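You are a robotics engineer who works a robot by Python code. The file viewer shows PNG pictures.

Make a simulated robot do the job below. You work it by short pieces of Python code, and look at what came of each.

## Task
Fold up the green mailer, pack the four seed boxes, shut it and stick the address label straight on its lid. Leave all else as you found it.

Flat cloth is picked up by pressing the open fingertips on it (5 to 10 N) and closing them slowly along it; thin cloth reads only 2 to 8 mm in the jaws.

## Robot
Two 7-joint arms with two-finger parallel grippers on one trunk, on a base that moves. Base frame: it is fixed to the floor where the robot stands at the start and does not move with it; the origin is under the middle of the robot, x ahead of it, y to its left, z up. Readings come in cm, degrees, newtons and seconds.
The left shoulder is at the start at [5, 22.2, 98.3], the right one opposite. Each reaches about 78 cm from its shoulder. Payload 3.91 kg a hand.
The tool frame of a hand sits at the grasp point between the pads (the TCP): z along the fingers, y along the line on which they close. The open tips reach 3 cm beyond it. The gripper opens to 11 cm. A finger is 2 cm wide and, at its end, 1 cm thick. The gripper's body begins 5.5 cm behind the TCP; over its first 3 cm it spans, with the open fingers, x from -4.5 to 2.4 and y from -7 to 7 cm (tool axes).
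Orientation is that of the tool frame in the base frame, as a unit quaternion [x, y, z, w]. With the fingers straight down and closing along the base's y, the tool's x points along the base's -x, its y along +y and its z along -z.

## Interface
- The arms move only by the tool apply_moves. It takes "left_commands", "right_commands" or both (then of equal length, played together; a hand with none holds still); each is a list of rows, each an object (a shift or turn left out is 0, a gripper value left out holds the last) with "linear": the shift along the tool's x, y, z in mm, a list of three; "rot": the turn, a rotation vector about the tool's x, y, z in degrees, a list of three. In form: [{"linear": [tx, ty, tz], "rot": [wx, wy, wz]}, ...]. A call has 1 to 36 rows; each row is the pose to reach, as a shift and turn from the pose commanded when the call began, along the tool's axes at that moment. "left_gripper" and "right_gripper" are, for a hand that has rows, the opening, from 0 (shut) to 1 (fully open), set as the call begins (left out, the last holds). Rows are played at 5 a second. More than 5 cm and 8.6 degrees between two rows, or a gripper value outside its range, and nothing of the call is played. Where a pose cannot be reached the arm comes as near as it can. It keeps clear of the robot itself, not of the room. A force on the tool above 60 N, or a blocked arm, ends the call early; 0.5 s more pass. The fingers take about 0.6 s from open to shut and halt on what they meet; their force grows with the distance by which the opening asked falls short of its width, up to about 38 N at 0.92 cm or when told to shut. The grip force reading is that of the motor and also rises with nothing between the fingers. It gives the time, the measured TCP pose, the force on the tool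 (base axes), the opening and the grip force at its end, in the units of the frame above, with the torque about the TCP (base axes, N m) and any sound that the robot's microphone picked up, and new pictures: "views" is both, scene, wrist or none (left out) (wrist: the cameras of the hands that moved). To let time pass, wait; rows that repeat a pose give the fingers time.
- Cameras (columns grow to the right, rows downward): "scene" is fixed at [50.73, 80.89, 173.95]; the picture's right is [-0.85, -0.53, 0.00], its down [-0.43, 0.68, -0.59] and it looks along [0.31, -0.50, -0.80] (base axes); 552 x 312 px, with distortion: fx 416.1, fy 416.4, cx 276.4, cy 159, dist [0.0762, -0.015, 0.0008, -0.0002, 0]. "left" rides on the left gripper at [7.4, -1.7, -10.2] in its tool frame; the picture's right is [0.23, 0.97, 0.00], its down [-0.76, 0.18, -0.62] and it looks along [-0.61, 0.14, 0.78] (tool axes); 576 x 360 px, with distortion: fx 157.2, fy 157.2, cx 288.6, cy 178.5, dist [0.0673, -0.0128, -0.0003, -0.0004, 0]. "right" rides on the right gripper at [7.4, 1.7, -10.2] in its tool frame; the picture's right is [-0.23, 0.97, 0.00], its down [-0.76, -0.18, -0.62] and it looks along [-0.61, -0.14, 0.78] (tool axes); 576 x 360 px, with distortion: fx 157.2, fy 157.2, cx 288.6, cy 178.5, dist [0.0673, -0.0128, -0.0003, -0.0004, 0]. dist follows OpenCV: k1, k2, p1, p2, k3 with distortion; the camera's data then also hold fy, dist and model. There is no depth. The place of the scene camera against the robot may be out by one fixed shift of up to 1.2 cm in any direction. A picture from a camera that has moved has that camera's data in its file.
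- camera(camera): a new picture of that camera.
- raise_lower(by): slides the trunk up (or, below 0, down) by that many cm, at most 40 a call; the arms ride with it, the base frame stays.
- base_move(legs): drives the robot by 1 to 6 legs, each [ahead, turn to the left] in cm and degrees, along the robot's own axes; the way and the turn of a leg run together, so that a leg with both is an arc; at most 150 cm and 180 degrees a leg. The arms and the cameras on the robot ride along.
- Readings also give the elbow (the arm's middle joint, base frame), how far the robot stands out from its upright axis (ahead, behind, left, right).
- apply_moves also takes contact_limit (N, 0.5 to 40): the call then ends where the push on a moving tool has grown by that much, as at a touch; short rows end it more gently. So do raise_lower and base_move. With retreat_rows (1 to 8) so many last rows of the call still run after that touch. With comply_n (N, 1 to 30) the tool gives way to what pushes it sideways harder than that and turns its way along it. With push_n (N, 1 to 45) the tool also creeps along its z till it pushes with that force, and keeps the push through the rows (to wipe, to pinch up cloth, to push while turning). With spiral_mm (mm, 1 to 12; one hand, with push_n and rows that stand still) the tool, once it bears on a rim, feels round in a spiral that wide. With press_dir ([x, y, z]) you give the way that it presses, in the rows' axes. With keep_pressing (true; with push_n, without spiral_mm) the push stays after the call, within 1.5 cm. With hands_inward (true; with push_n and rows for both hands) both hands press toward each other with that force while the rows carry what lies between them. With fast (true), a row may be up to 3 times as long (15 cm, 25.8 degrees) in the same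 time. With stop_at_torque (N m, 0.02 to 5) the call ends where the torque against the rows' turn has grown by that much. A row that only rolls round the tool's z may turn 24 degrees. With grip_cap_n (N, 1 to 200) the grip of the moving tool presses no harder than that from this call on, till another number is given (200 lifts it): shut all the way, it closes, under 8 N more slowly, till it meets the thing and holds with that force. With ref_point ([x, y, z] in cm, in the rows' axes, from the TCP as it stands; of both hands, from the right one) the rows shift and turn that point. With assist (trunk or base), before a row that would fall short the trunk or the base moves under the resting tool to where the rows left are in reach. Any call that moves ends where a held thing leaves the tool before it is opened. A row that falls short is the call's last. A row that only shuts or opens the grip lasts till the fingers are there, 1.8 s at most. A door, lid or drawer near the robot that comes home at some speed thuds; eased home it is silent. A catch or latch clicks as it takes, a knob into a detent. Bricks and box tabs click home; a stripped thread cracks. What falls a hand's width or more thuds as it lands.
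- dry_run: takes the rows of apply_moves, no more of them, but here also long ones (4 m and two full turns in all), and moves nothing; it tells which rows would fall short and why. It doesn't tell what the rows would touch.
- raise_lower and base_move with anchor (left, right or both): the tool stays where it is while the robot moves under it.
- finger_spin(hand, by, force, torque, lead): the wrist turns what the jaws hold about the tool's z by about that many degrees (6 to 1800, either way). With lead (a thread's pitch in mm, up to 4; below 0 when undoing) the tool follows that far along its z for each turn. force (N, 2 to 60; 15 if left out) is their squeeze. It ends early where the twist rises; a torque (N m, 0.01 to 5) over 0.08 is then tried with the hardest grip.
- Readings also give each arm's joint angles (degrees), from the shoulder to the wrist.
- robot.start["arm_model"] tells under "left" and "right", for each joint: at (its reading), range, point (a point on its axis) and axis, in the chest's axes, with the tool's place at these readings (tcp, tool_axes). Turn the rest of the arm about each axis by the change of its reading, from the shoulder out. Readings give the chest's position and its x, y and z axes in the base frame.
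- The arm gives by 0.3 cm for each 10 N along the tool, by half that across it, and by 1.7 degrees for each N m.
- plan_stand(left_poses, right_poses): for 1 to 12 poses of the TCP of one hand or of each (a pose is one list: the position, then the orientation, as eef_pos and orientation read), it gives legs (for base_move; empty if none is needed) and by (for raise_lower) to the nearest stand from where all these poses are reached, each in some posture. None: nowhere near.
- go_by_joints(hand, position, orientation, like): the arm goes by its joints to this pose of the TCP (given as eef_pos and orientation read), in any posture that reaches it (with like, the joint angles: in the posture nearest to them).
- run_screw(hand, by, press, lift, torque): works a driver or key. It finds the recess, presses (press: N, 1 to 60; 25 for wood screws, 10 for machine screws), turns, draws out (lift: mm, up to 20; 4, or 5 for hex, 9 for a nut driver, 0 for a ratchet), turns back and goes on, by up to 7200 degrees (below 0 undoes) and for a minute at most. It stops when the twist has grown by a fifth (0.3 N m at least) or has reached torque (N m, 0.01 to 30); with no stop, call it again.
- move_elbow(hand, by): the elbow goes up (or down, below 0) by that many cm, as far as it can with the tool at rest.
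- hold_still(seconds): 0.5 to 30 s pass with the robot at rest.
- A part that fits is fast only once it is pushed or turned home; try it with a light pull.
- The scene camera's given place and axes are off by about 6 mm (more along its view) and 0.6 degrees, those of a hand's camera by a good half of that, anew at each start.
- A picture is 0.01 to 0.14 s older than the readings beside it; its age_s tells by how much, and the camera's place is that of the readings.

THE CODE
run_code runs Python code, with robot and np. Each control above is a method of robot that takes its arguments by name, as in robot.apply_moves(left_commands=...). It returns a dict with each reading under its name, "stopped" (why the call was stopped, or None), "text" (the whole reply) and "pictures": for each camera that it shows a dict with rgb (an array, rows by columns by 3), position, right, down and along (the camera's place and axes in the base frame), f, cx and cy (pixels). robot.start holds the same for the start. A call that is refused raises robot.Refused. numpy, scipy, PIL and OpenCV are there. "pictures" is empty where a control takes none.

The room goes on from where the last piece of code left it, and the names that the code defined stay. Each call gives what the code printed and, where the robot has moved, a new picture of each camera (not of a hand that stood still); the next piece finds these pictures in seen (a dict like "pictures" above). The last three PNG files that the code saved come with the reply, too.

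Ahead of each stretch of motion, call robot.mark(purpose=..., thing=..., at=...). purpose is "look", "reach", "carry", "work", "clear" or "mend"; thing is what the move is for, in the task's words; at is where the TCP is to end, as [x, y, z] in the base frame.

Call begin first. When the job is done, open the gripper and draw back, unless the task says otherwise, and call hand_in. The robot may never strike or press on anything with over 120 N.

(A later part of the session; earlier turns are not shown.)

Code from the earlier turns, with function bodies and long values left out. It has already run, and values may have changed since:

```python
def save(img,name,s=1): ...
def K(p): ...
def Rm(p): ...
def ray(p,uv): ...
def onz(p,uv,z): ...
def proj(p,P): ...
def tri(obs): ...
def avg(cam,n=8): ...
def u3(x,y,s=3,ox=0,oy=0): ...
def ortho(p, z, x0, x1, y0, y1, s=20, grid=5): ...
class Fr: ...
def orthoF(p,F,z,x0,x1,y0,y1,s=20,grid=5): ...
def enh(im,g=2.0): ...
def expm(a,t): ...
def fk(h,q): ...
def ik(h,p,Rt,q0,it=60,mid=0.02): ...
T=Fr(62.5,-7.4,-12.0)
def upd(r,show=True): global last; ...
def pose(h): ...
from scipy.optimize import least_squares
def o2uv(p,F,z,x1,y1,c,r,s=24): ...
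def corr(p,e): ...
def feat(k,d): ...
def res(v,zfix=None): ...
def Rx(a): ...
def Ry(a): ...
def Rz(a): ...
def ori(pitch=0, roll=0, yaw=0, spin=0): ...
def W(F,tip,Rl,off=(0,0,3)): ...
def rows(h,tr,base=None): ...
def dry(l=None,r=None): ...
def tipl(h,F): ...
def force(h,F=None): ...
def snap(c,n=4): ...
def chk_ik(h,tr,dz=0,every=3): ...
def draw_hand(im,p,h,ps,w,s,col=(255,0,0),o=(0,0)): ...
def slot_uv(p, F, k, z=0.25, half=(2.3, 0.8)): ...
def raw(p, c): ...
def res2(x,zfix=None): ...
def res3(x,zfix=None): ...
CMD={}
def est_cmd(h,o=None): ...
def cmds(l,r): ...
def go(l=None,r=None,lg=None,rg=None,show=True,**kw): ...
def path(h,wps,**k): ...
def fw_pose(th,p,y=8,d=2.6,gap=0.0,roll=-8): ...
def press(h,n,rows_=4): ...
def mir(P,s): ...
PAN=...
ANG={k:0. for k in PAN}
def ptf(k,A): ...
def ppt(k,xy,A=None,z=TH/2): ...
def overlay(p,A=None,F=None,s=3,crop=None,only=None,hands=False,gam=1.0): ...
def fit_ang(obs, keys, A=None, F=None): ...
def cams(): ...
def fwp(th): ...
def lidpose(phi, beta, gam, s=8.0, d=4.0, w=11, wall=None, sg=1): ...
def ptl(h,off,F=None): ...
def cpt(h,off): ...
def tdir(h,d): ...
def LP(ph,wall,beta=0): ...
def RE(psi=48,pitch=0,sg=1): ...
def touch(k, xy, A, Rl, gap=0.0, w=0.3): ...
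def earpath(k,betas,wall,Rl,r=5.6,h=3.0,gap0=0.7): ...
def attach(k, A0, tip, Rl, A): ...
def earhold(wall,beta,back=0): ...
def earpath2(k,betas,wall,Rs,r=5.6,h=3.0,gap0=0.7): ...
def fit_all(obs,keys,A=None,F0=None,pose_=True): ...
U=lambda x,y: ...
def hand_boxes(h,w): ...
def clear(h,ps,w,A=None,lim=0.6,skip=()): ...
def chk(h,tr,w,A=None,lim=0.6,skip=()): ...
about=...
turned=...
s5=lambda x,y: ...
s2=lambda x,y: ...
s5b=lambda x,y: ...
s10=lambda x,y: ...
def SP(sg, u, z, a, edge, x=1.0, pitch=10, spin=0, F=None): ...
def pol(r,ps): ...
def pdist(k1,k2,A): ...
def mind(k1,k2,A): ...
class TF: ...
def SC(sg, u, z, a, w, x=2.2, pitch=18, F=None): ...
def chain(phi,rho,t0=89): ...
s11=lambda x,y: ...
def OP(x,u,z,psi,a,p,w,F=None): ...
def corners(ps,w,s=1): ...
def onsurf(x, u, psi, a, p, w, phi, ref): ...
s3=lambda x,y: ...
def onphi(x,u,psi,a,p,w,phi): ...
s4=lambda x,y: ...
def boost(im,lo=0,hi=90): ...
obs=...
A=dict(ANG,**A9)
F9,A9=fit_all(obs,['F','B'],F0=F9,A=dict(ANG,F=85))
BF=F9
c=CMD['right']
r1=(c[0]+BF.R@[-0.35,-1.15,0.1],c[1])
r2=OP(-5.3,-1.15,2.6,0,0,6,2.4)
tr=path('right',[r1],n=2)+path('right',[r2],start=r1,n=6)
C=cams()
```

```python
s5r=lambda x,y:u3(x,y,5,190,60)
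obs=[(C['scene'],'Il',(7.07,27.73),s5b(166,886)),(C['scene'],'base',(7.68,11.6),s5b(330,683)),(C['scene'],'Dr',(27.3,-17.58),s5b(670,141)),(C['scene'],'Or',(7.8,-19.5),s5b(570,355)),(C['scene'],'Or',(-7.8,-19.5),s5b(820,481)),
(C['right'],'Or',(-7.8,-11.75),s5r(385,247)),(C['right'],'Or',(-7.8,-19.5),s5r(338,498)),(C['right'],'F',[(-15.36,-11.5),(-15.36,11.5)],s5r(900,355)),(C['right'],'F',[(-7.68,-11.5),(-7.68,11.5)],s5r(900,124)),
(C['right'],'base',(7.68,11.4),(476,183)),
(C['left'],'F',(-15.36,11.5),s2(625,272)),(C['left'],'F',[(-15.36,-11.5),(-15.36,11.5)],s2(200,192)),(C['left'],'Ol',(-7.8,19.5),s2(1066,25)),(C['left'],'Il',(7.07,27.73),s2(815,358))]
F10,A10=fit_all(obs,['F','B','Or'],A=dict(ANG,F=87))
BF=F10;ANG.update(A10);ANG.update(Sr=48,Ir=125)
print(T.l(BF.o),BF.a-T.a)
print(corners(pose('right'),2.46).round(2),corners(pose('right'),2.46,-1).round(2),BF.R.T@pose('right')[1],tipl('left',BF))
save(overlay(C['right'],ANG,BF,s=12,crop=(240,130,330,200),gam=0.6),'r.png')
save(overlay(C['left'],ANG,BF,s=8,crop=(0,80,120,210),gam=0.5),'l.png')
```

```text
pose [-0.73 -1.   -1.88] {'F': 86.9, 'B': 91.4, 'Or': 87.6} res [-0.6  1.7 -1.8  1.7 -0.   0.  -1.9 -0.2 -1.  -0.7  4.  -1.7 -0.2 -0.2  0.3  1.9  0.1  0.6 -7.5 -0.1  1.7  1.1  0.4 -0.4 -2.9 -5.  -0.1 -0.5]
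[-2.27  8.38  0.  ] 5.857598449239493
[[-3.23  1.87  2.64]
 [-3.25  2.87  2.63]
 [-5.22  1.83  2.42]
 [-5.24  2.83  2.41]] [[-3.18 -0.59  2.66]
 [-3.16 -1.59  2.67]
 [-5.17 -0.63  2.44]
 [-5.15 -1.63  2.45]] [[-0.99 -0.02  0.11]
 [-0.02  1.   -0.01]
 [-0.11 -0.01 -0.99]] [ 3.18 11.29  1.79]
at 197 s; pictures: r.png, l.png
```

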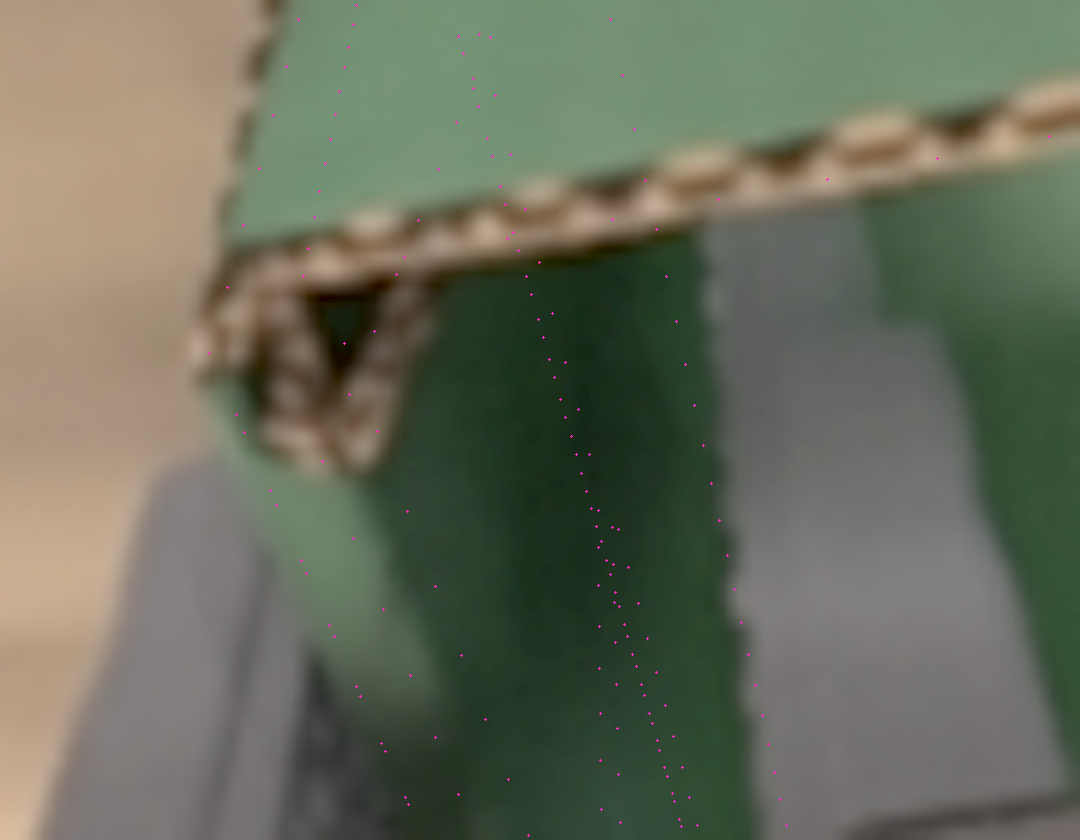

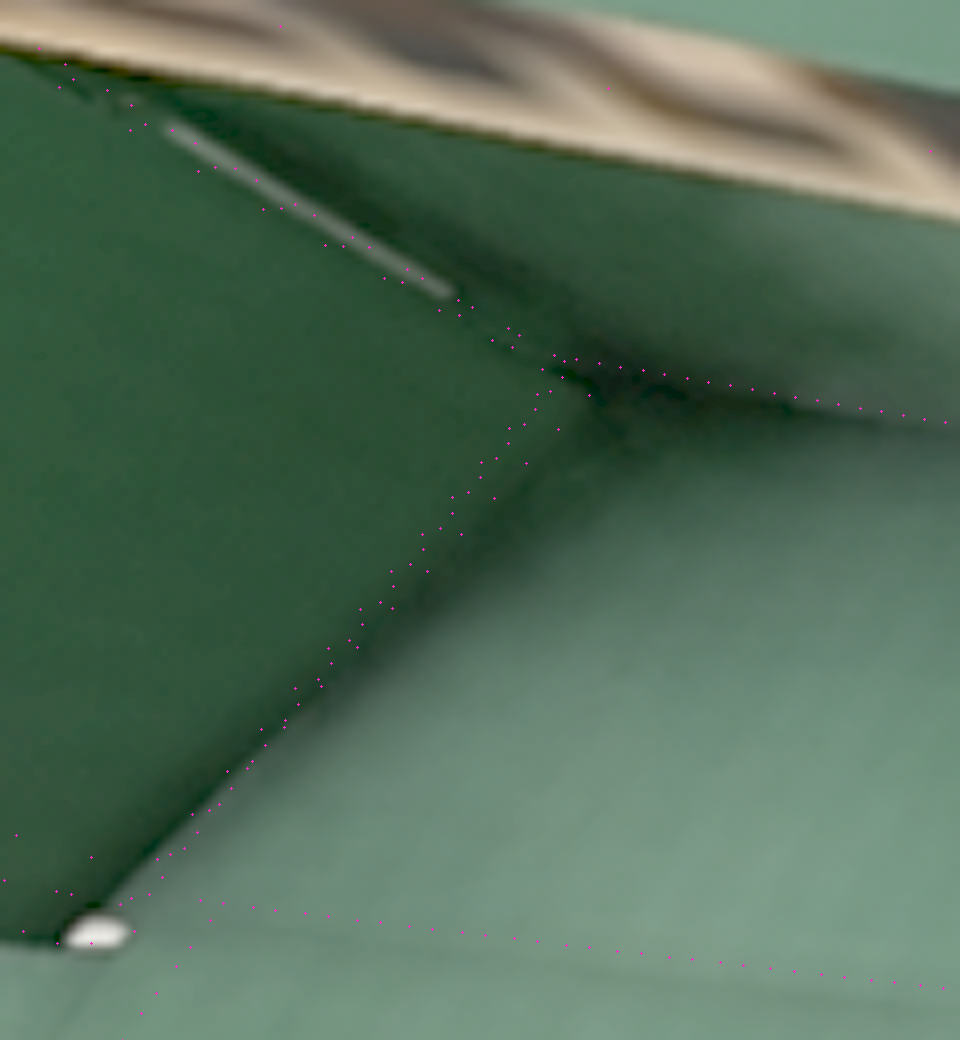

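```python
def CP(sg,x,u,z,a,p,F=None): return W(F or BF,[x,sg*(11.75-u),z],ori(pitch=p,roll=-sg*a))
r1=CP(-1,-1.1,0.5,2.15,-2,24)
tr=path('right',[r1],n=6)
chk('right',tr,2.4,ANG,lim=0.2)
print(BF.l(r1[0]+r1[1]@[2.4,0,-5.5]))
d=dry(r=tr)
robot.mark(purpose='reach',thing='top of the right side wall',at=r1[0].round(1).tolist())
o=go(r=tr,contact_limit=9)
C=cams()
save(overlay(C['scene'],ANG,BF,s=5,crop=(280,20,500,240)),'s.png')
save(overlay(C['right'],ANG,BF,s=5,crop=(190,60,400,220),gam=0.6),'r.png')
```

```text
row 0 [ -3.8 -11.1   2.5] ['Or/fin 0.0', 'Sr/fin 0.0']
 row 1 [ -3.2 -11.1   2.4] ['Or/fin 0.0', 'Sr/fin 0.1']
 row 2 [ -2.6 -11.2   2.3] ['Or/fin 0.1', 'Sr/fin 0.1']
 row 3 [ -2.  -11.2   2.2] ['Or/fin 0.1', 'Sr/fin 0.1']
 row 4 [ -1.5 -11.2   2.2] ['Or/fin 0.1', 'Sr/fin 0.1', 'Ir/carr 0.1']
 row 5 [ -1.1 -11.2   2.2] ['Or/fin 0.0', 'Sr/carr -0.1', 'Ir/carr -0.1']
[ -6.75 -11.01   8.93]
dry: every row is in reach
t=198.2  {'left_still pressing with': 24}
  l tip [ 3.18 11.3   1.79] z [ 0.5  -0.03 -0.86] F [ 6.2  5.7 24. ] mean None T [0.19 0.07 0.28] w 0.23 g 38.7
  r tip [ -1.12 -11.28   2.25] z [ 0.41 -0.03 -0.91] F [-2.6 -4.1  1.8] mean None T [ 0.14 -0.05 -0.01] w 2.48 g 3.0
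at 198 s; pictures: scene, right, s.png, r.png
```

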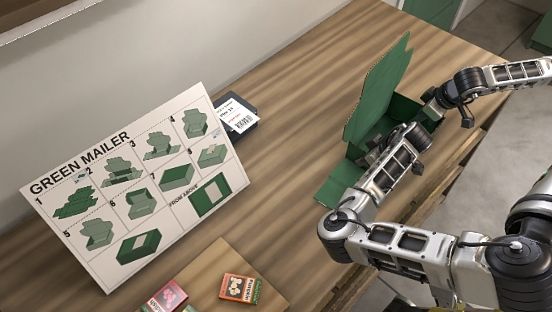

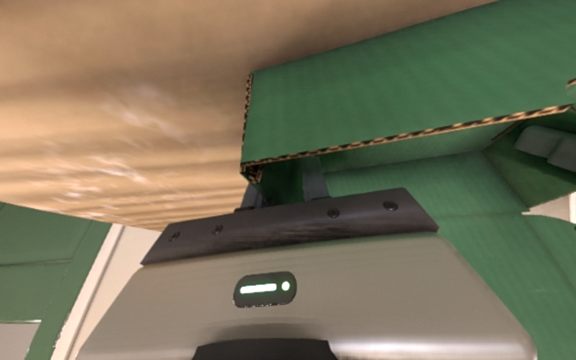

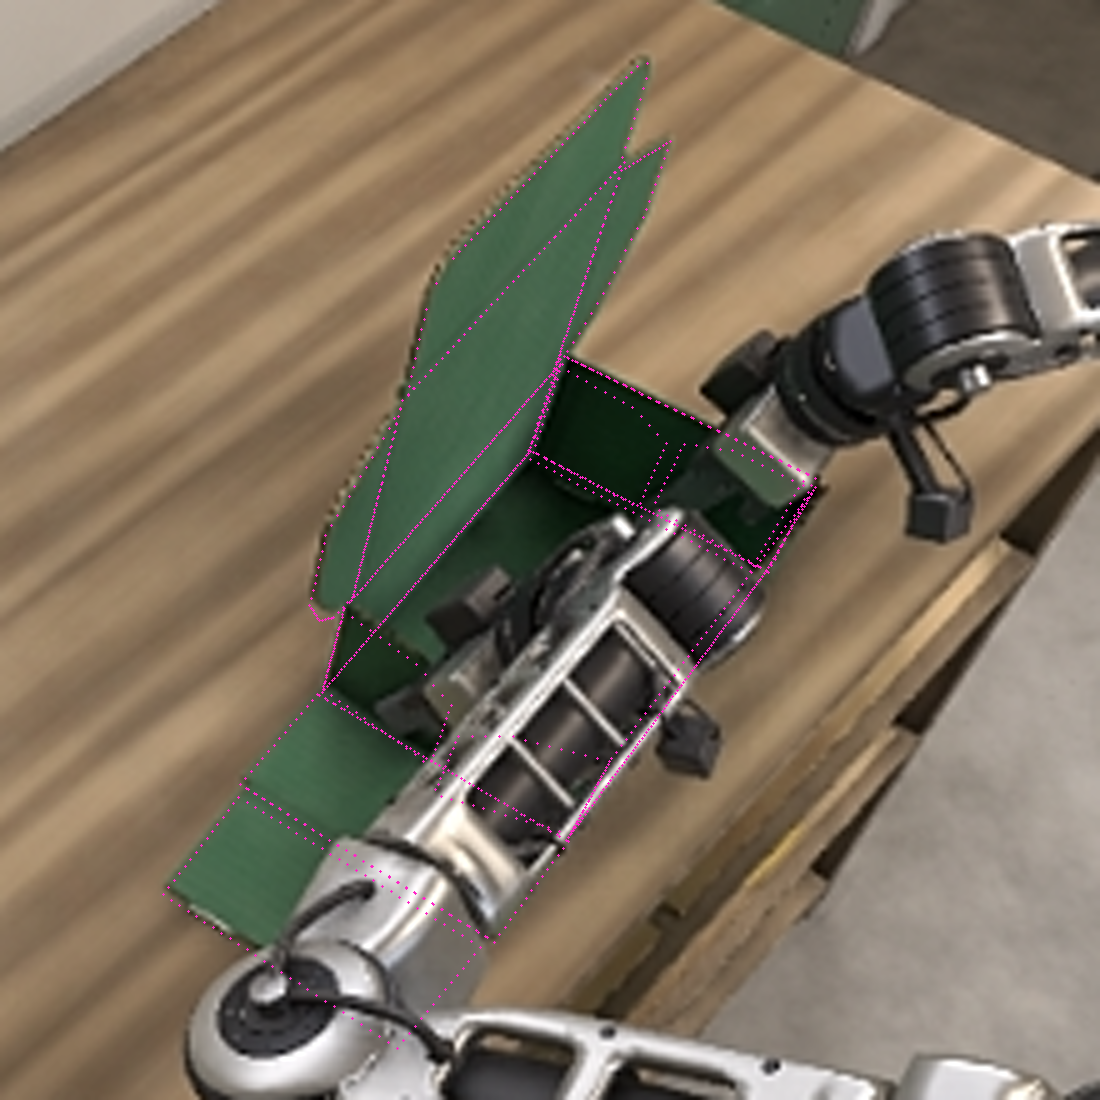

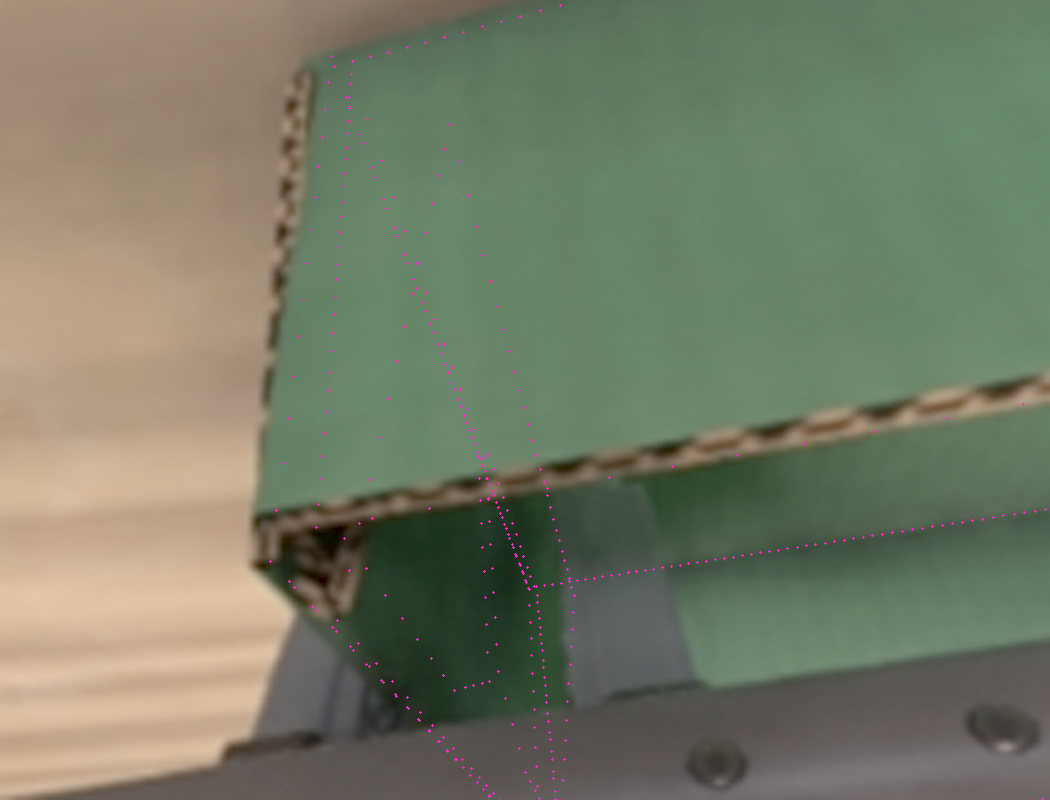

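```python
r1=CP(-1,-1.15,-0.27,2.15,-3,24)
robot.mark(purpose='work',thing='right inner wall of the mailer (tabs into slots)',at=(r1[0]-[0,0,1]).round(1).tolist())
o=go(r=path('right',[r1],n=2,ease=False)+[r1]*2,rg=0,grip_cap_n=8)
print([l for l in o['text'].split('\n') if 'sound' in l or 'click' in l or 'heard' in l])
if np.linalg.norm(force('right'))<12:
    o=go(r=[CMD['right']]*8,push_n=28,press_dir=tdir('right',[0,0,-1]))
C=cams()
save(overlay(C['right'],ANG,BF,s=5,crop=(190,60,400,220),gam=0.6),'r.png')
save(overlay(C['left'],ANG,BF,s=8,crop=(0,80,120,210),gam=0.5),'l.png')
```

```text
t=199.5  {'left_still pressing with': 24}
  l tip [ 3.17 11.28  1.79] z [ 0.5  -0.03 -0.86] F [ 5.2  4.8 24.1] mean [ 5.56  5.01 24.02] T [0.16 0.05 0.3 ] w 0.23 g 37.7
  r tip [ -1.19 -11.91   2.23] z [ 0.41 -0.04 -0.91] F [0.1 0.2 2.2] mean [-0.13  0.83  1.07] T [0.31 0.09 0.05] w 1.24 g 5.7
[]
t=201.6  {'left_still pressing with': 24}
  l tip [ 3.17 11.28  1.79] z [ 0.5  -0.03 -0.86] F [ 8.2  4.1 25.1] mean [ 7.03  4.09 23.82] T [0.22 0.22 0.27] w 0.23 g 38.2
  r tip [ -1.15 -12.1    1.13] z [ 0.4  -0.03 -0.91] F [-4.6 -6.4 26.5] mean [-3.02 -3.59 20.21] T [0.62 0.79 0.16] w 1.11 g 9.4
at 202 s; pictures: scene, right, r.png, l.png
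```

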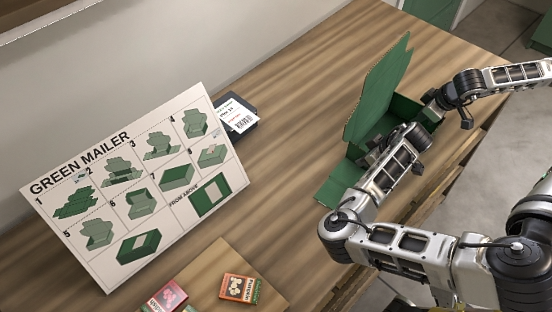

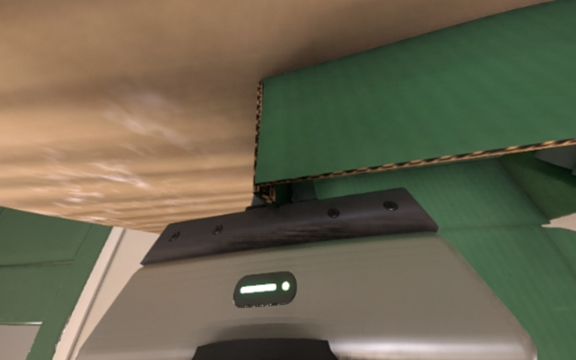

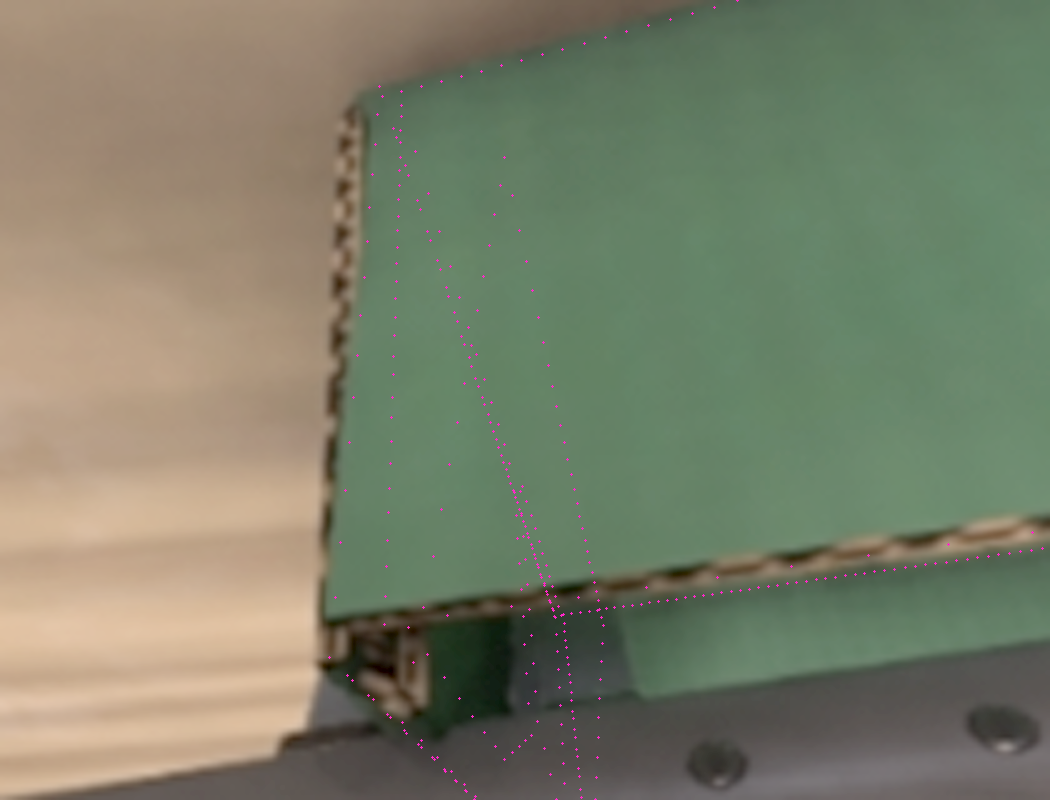

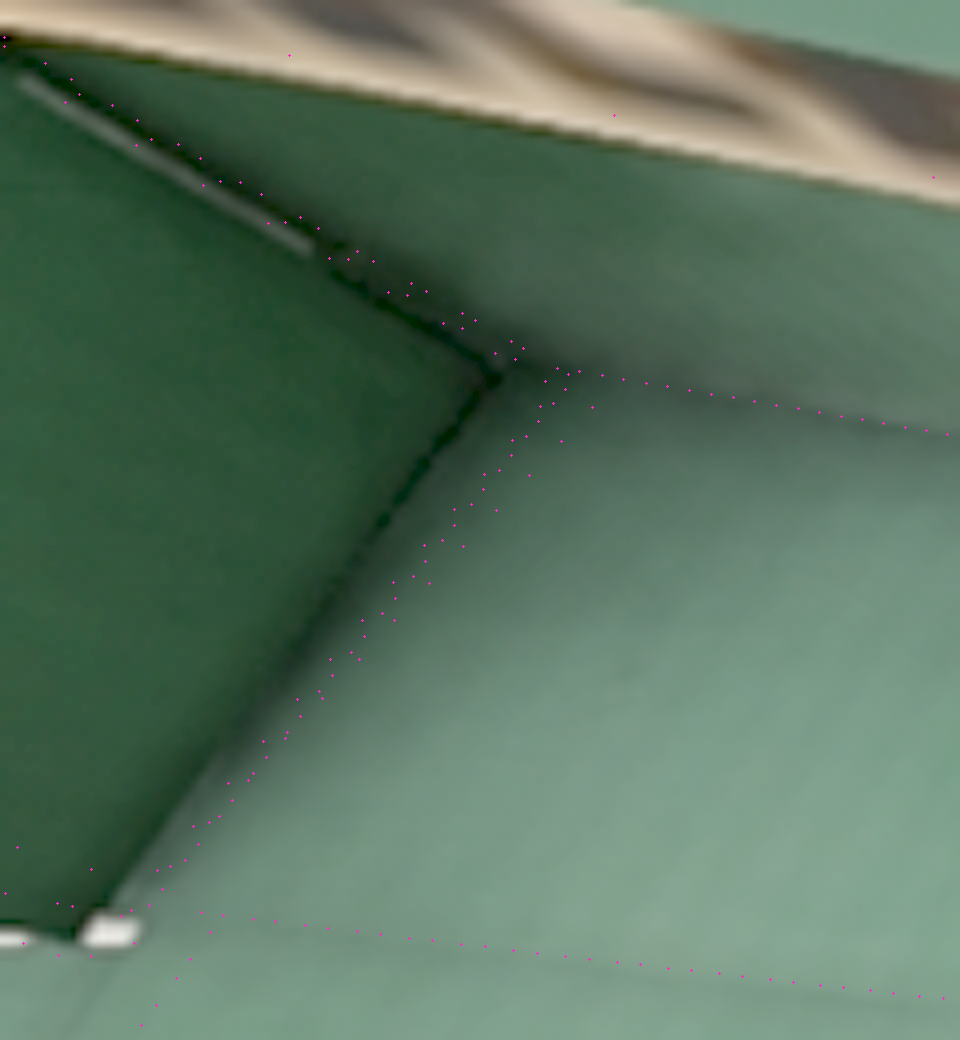

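```python
c0=CMD['left']
robot.mark(purpose='work',thing='green mailer (hold the back wall upright)',at=c0[0].round(1).tolist())
tr=[about(c0,[0,-1,0],[7.68,0,0.13],-2.2*u) for u in (0.3,0.7,1,1)]
o=go(l=tr,push_n=6,press_dir=tdir('left',[0,0,-1]),keep_pressing=True)
robot.mark(purpose='work',thing='right inner wall of the mailer (tabs into slots)',at=(CMD['right'][0]-[0,0,0.5]).round(1).tolist())
o=go(r=[CMD['right']]*6,push_n=42,press_dir=tdir('right',[0,0,-1]))
C=cams()
save(overlay(C['right'],ANG,BF,s=12,crop=(240,160,330,220),gam=0.6),'r.png')
save(overlay(C['left'],ANG,BF,s=8,crop=(0,80,120,210),gam=0.5),'l.png')
```

```text
t=202.6  {'left_still pressing with': 6}
  l tip [ 3.15 11.36  2.09] z [ 0.48 -0.03 -0.88] F [4.1 3.5 5.2] mean None T [ 0.09 -0.72  0.19] w 0.23 g 38.3
  r tip [ -1.14 -11.94   1.06] z [ 0.4  -0.04 -0.92] F [-6.1 -4.3 26.1] mean None T [0.47 0.78 0.04] w 1.1 g 10.7
t=204.0  {'left_still pressing with': 6, 'heard': 'click, click'}
  l tip [ 3.14 11.37  2.09] z [ 0.48 -0.03 -0.88] F [5.9 3.  6.8] mean [6.04 2.46 5.58] T [ 0.12 -0.62  0.17] w 0.23 g 38.4
  r tip [ -1.11 -11.92   0.84] z [ 0.39 -0.04 -0.92] F [-7.  -6.2 41.7] mean [-6.96 -5.81 38.11] T [0.51 1.4  0.09] w 1.1 g 6.7
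at 204 s; pictures: scene, right, r.png, l.png
```

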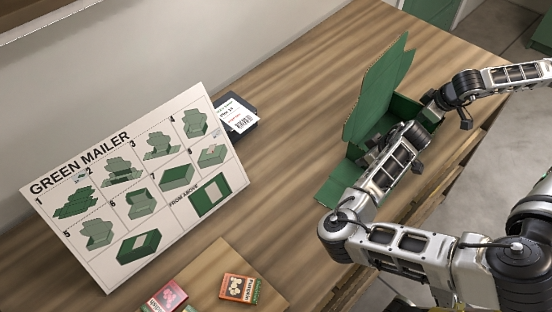

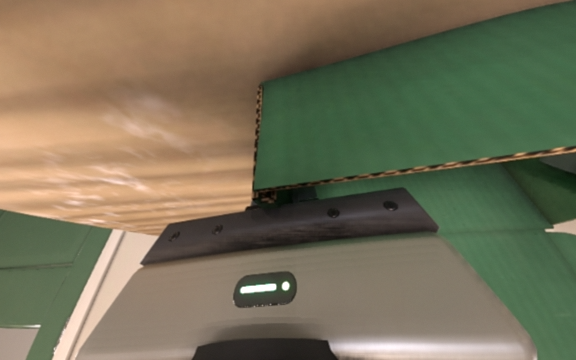

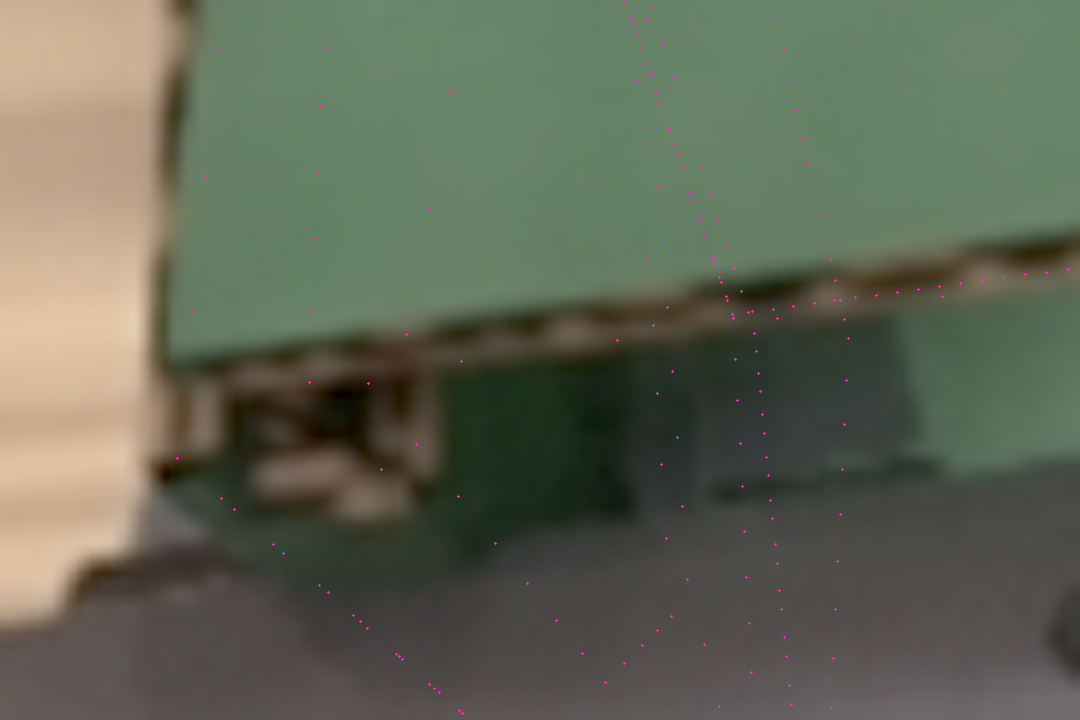

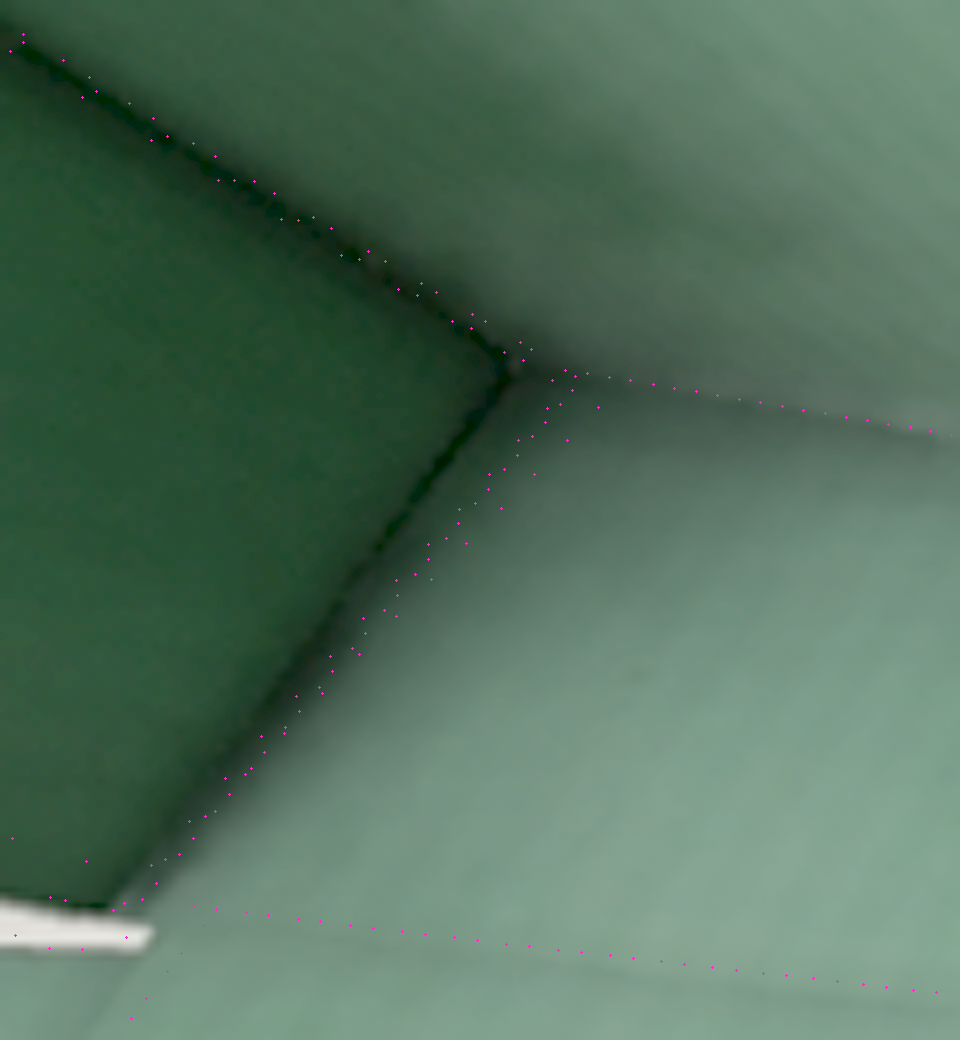

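```python
ANG.update(Or=90,Sr=90,Ir=90,B=90,F=87)
o_=BF.w([0,-0.2,0]);BF=Fr(o_[0],o_[1],BF.a)
cl=CMD['left'];t0=BF.l(cl[0]+3*cl[1][:,2]);print(t0,tipl('right',BF))
exL=[(cl[0]+[0,0,1.5],cl[1]),W(BF,[2.6,12.2,8.8],ori(pitch=24,roll=-3)),W(BF,[1.5,20,10],ori(pitch=16,roll=-18)),SP(1,-17.8,4.5,33,1.1,x=0.5),SP(1,-17.8,1.9,33,1.1,x=0.5)]
trL=[cl]+path('left',exL,v=3.0)
chk('left',trL,2.4,dict(ANG,EBl=80,EFl=80),lim=0.4)
print(len(trL));chk_ik('left',trL)
cr=CMD['right'];print(BF.l(cr[0])-BF.l(pose('right')[0]))
d=dry(l=trL)
save(overlay(C['left'],dict(ANG,EFl=80),BF,s=2,gam=0.7),'l.png')
```

```text
[ 3.08 11.52  1.94] [ -1.11 -11.72   0.84]
 row 0 [ 3.1 11.5  1.9] ['EFl/fin 0.2', 'EBl/fin 0.0']
 row 1 [ 3.1 11.5  3.7] ['EBl/fin 0.0']
 row 2 [ 2.9 11.7  6.1] ['EBl/tip 0.2']
 row 13 [ 0.5 30.5  1.3] ['table -0.0']
14
0 [ 58.  17. -81. 104.  31. -94.  85.] err 0.0 0.0 elbow [-15.  48.  19.]
3 [  63.   18.  -74.  108.   42. -102.   87.] err 0.0 0.0 elbow [-13.  48.  22.]
6 [ 58.  38. -63. 121.  56. -90.  83.] err 0.0 0.0 elbow [-17.  58.  22.]
9 [ 46.  62. -55. 125.  70. -68.  67.] err 0.0 0.0 elbow [-27.  68.  24.]
12 [ 35.  70. -54. 119.  81. -51.  51.] err 0.0 0.0 elbow [-31.  70.  25.]
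13 [ 34.  69. -56. 117.  79. -49.  50.] err 0.0 0.0 elbow [-31.  69.  25.]
[ 0.33  0.07 -1.09]
dry: every row is in reach
at 204 s; pictures: scene, l.png
```

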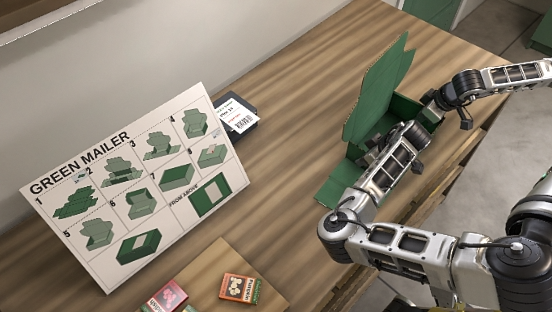

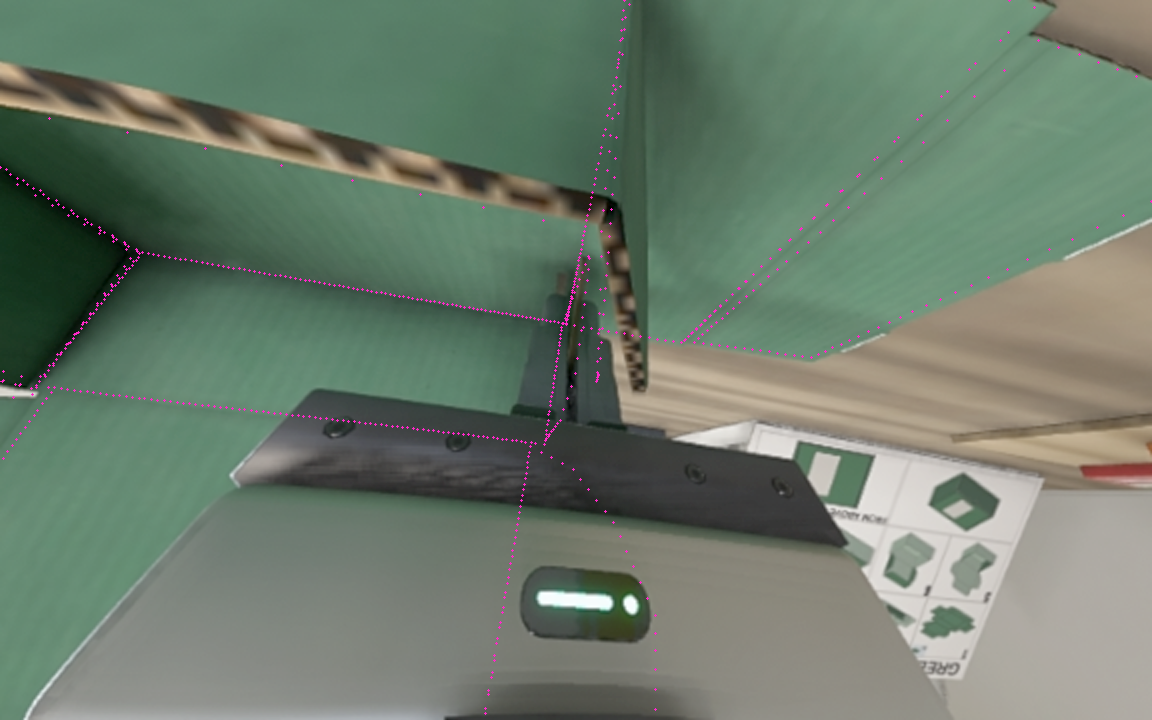

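```python
robot.mark(purpose='clear',thing='left back ear of the mailer',at=exL[1][0].round(1).tolist())
o=go(l=trL[:6],lg=2.4)
robot.mark(purpose='reach',thing='left side wall of the mailer',at=exL[-1][0].round(1).tolist())
o=go(l=trL[6:],lg=0)
c0=CMD['right']
tr=[about(c0,[1,0,0],[0,-11.9,0.0],6.0*u) for u in (0,0,0.15,0.45,0.75,0.95,1,1)]
robot.mark(purpose='work',thing='green mailer (tip its left edge up)',at=tr[-1][0].round(1).tolist())
o=go(r=tr,push_n=18,press_dir=tdir('right',[0,0,-1]),keep_pressing=True,grip_cap_n=22,rg=0)
C=cams()
Ft=TF(BF,[1,0,0],[0,-11.9,0],4.0)
A=dict(ANG,B=86,F=86,EBl=75,EFl=72)
save(overlay(C['scene'],A,Ft,s=5,crop=(280,20,500,240)),'s.png')
save(overlay(C['left'],A,Ft,s=2),'l.png')
```

```text
t=206.6  
  ! left off target by [ 0.33 -0.   -0.36] 1.6
  l tip [ 2.35 15.37  9.28] z [ 0.32 -0.18 -0.93] F [0.1 0.  1.1] mean None T [ 0.01 -0.04  0.02] w 2.41 g 0.1
  r tip [ -1.12 -11.71   0.83] z [ 0.39 -0.03 -0.92] F [-8.  -4.8 42.3] mean None T [0.48 1.41 0.07] w 1.1 g 7.1
t=208.7  
  l tip [ 0.43 30.38  1.12] z [ 0.16 -0.54 -0.83] F [-0.3  0.9  0. ] mean None T [ 0.   -0.01  0.03] w 0.01 g 28.9
  r tip [ -1.11 -11.7    0.83] z [ 0.39 -0.03 -0.92] F [-6.6 -5.7 41.6] mean None T [0.45 1.45 0.09] w 1.1 g 6.6
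t=210.4  {'right_still pressing with': 18}
  l tip [ 0.45 30.37  1.12] z [ 0.16 -0.54 -0.83] F [ 0.3  0.2 -0.1] mean None T [ 0.   -0.03  0.01] w 0.01 g 28.8
  r tip [ -1.16 -11.71   0.87] z [ 0.39  0.05 -0.92] F [-0.   0.4 18.5] mean None T [-0.13  1.09 -0.04] w 0.92 g 19.8
at 210 s; pictures: scene, right, left, s.png, l.png
```

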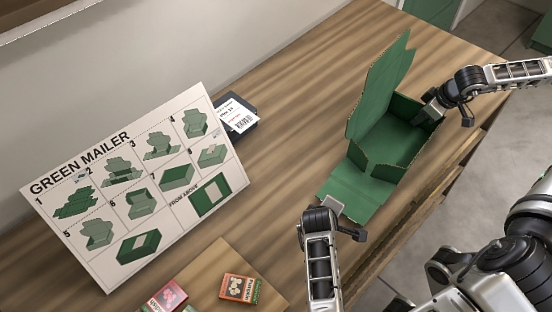

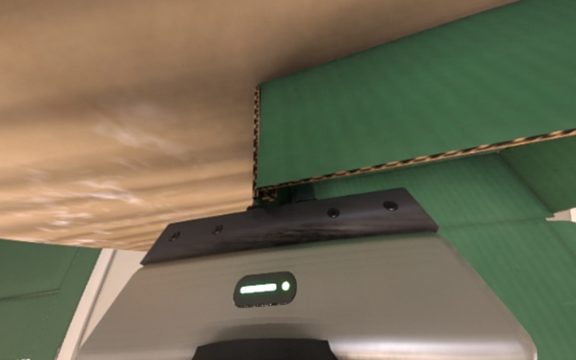

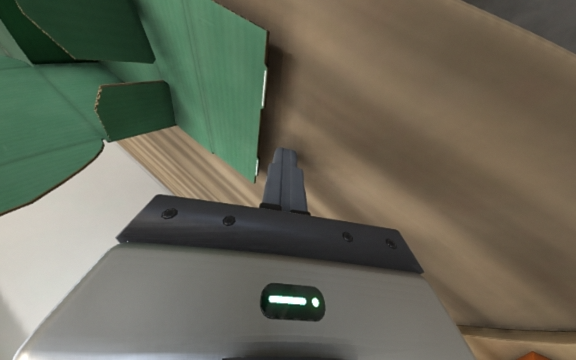

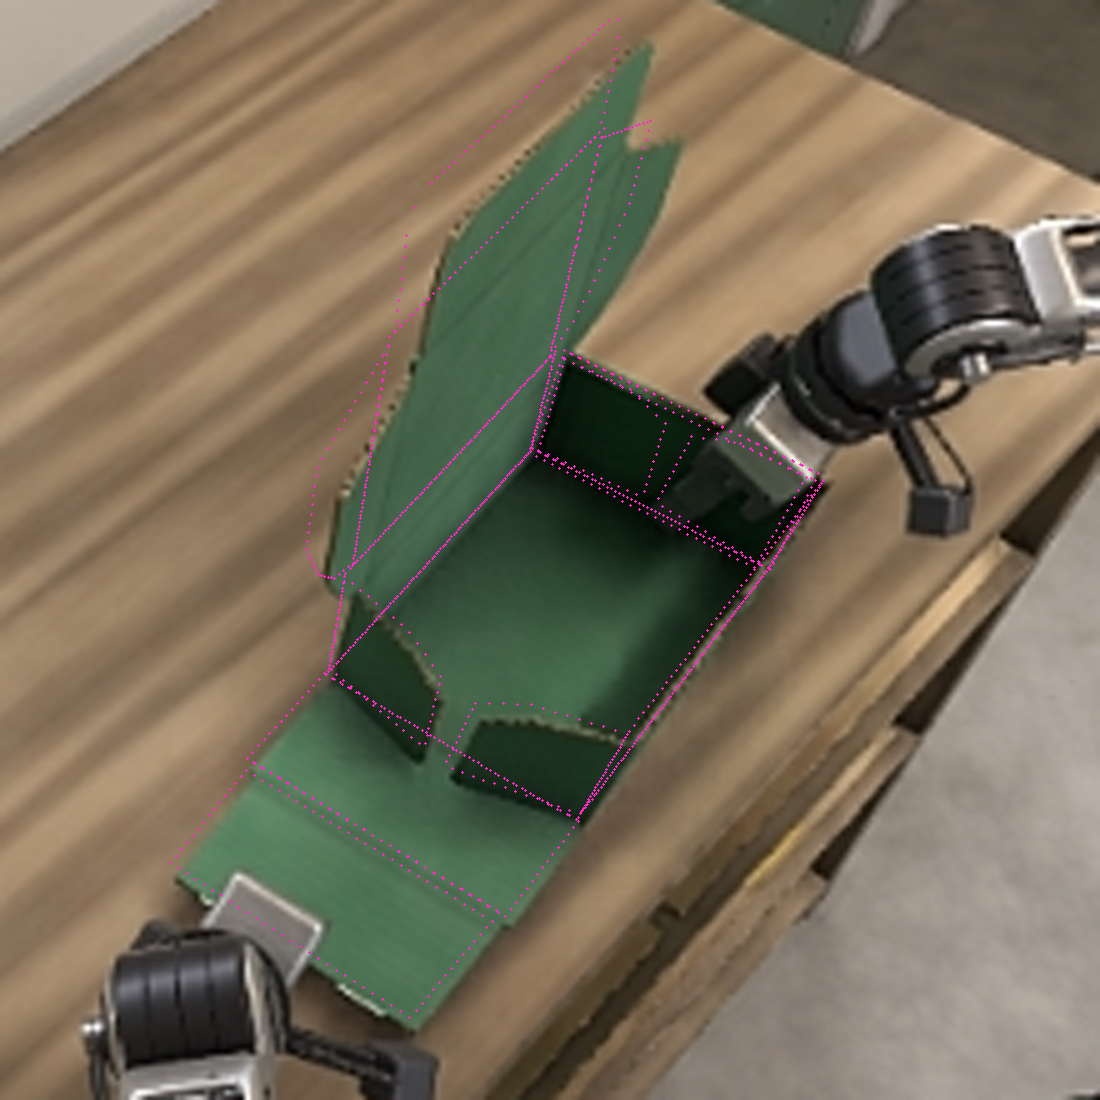

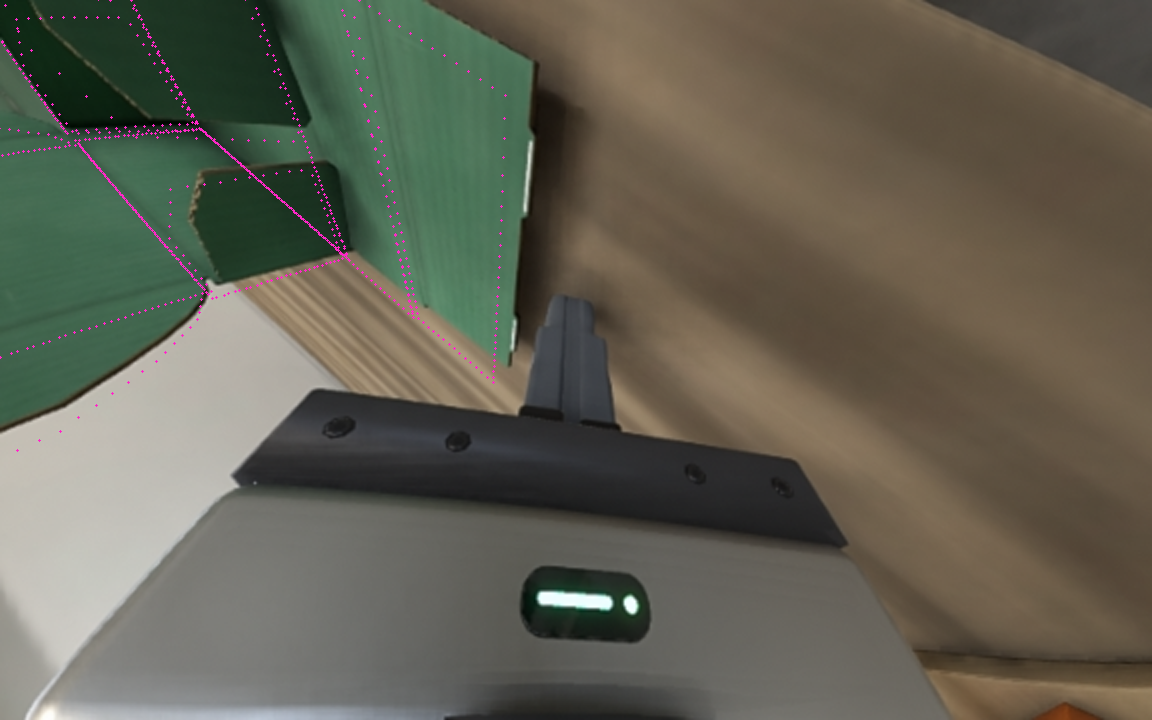

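```python
def fit_t(obs,keys,A=None,F0=None,t0=0,piv=-11.9):
    A=dict(A or ANG);F0=F0 or BF
    def mk(x):
        A.update(dict(zip(keys,x[4:])));o=F0.w([x[0],x[1],0]);F=Fr(o[0],o[1],F0.a+x[2]);return F,TF(F,[1,0,0],[0,piv,0],x[3])
    def r(x):
        F=mk(x)[1];o=[]
        for p,k,xy,uv in obs:
            if np.ndim(xy)==2:
                Q=proj(p,F.w(ppt(k,np.linspace(xy[0],xy[1],2000),A)));o+=list(Q[np.argmin(np.linalg.norm(Q-uv,axis=1))]-uv)
            else: o+=list(proj(p,F.w(ppt(k,xy,A)))[0]-uv)
        return np.array(o)
    def jac(x):
        r0=r(x);return np.stack([(r(x+0.05*e)-r0)/0.05 for e in np.eye(len(x))],1)
    so=least_squares(r,np.r_[0,0,0,t0,[A[k] for k in keys]].astype(float),jac=jac)
    print('pose',so.x[:4].round(2),dict(zip(keys,so.x[4:].round(1).tolist())),'res',np.round(so.fun,1));return mk(so.x)+(dict(zip(keys,so.x[4:])),so.x[3])
sc=C['scene'];lc=C['left']
obs=[(sc,'Il',(7.07,27.73),s5b(176,880)),(sc,'Il',(-7.07,27.73),s5b(417,1031)),(sc,'Or',(7.8,-19.5),s5b(570,350)),(sc,'Or',(-7.8,-19.5),s5b(826,482)),(sc,'base',(-7.8,11.6),s5b(584,825)),
(sc,'EBl',(13.6,18.8),s5b(440,703)),(sc,'EFl',(-13.6,18.8),s5b(481,720)),(sc,'F',(-15.36,11.5),s5b(627,744)),(sc,'B',(15.3,11.5),s5b(353,592)),(sc,'EFl',(-8.4,18.8),s5b(453,776)),(sc,'EBl',(8.4,18.8),s5b(426,759)),
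(lc,'Il',(7.07,27.73),s2(510,366)),(lc,'Il',(-7.07,27.73),s2(536,64)),(lc,'Ol',(7.8,19.5),s2(426,307)),(lc,'base',(7.75,11.65),s2(350,251)),(lc,'EBl',(13.6,18.8),s2(203,174)),(lc,'EBl',(15.1,11.5),s2(217,283)),(lc,'EFl',(-13.6,18.8),s2(152,119)),(lc,'EBl',(8.4,18.8),s2(327,161))]
Fa,Ft,Aa,tl=fit_t(obs,['B','F','EBl','EFl'],A=dict(ANG,EBl=73,EFl=72),t0=3)
A=dict(ANG,**Aa)
for k in('EBl','EFl'): print(ppt(k,PAN[k][3][1:3],A).round(2))
print(Fa.l(Ft.w([0,27.73,0])),[ptl('left',(x,-1,3),Fa).round(2) for x in(-1,1)])
```

```text
pose [-0.54  0.02  0.31  2.42] {'B': 89.7, 'F': 86.0, 'EBl': 70.6, 'EFl': 71.9} res [ 0.4  0.5  0.1  1.1 -0.2  1.2 -0.2 -0.6  0.5  1.4  0.6  0.9 -0.1 -0.1  1.5  0.6  1.   0.4  0.   0.  -0.5  1.7 -1.3  0.2 -1.2  0.5 -1.2 -0.6  2.5 -0.5 -1.1
 -0.2  2.4 -0.8 -0.   0.6  0.3  0.7]
[[ 1.17 13.79  0.46]
 [ 0.8  13.93  0.88]]
[[-1.16 13.64  0.89]
 [-0.81 13.77  1.33]]
[ 0.   27.69  1.67] [array([ 2.14, 29.59,  1.8 ]), array([ 0.16, 29.42,  1.53])]
at 210 s; pictures: none, as the robot has not moved
```

```python
BF=Fa;ANG.update(Aa)
c0=CMD['right']
tr=[about(c0,[1,0,0],[0,-11.9,0.0],1.9*u) for u in (0.5,1,1)]
robot.mark(purpose='work',thing='green mailer (tip its left edge up)',at=tr[-1][0].round(1).tolist())
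o=go(r=tr,push_n=14,press_dir=tdir('right',[0,0,-1]),keep_pressing=True)
C=cams()
def pick(p,P): return proj(p,P)[0] if np.ndim(proj(p,P))>1 else proj(p,P)
Ft=TF(BF,[1,0,0],[0,-11.9,0],4.2)
save(overlay(C['left'],ANG,Ft,s=3,crop=(80,0,380,220)),'l.png')
```

```text
t=211.2  {'right_still pressing with': 14}
  l tip [ 1.16 30.32  1.1 ] z [ 0.16 -0.54 -0.83] F [ 0.6 -0.1  0.3] mean None T [0.03 0.   0.  ] w 0.01 g 28.8
  r tip [ -0.7  -11.62   0.95] z [ 0.39  0.07 -0.92] F [-0.6  0.1 14.6] mean None T [-0.09  0.94 -0.04] w 0.92 g 20.2
at 211 s; pictures: scene, l.png
```

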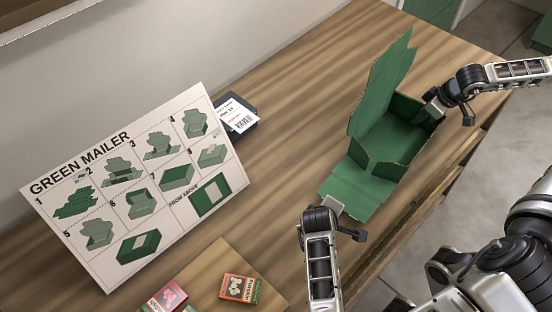

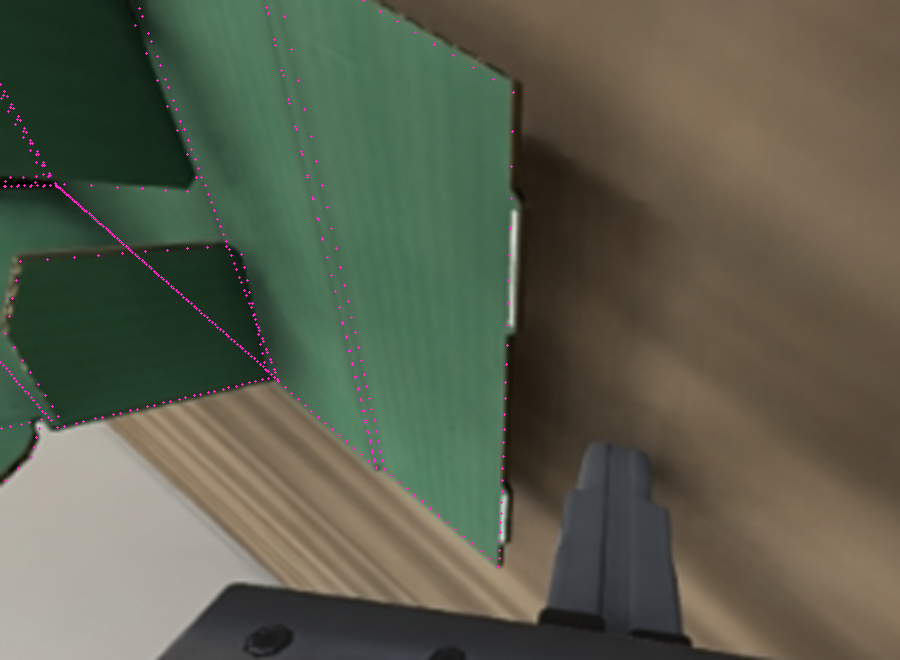

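```python
w0=[SP(1,-16.4,1.7,36,1.0,x=0.8),SP(1,-14.7,1.9,42,1.0,x=0.6)]
tr0=path('left',w0,n=5)
chk('left',tr0,0.05,dict(ANG,Ol=10.3),lim=0.35)
robot.mark(purpose='reach',thing='left side wall of the mailer',at=w0[-1][0].round(1).tolist())
o=go(l=tr0)
c0=CMD['right']
up=[(c0[0]+[0,0,0.7],c0[1]),(c0[0]+[0,0,2.0],c0[1]),W(BF,[-0.6,-11.0,9.3],ori(pitch=24,roll=3)),W(BF,[0.3,-2,11],ori(pitch=24,roll=3)),W(BF,[0.8,12.3,10.0],ori(pitch=25,roll=3))]
tr=[up[0]]*2+path('right',up[1:],start=up[0],v=3.4)
chk('right',tr,4.5,ANG,lim=0.3)
print(len(tr));d=dry(r=tr+path('right',[W(BF,[0.9,12.3,3.6],ori(pitch=25,roll=3))],start=up[-1]))
```

```text
row 3 [ 0.6 27.5  1.2] ['Il/tip 0.0']
 row 4 [ 0.6 27.2  1.2] ['Il/tip -0.2']
t=213.2  {'right_still pressing with': 14}
  l tip [ 0.33 27.17  1.01] z [ 0.16 -0.65 -0.74] F [-0.2  0.3  0.2] mean None T [-0.02 -0.03 -0.03] w 0.01 g 28.5
  r tip [ -0.7  -11.64   0.96] z [ 0.39  0.07 -0.92] F [ 0.2 -0.3 15.6] mean None T [-0.11  0.92  0.05] w 0.92 g 20.2
 row 0 [ -0.6 -11.6   1.2] ['EFr/carr -0.1', 'Or/carr -0.4', 'Sr/carr -0.3', 'Ir/carr -0.3']
 row 1 [ -0.6 -11.6   1.2] ['EFr/carr -0.1', 'Or/carr -0.4', 'Sr/carr -0.3', 'Ir/carr -0.3']
14
dry: every row is in reach
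at 213 s; pictures: scene, left
```

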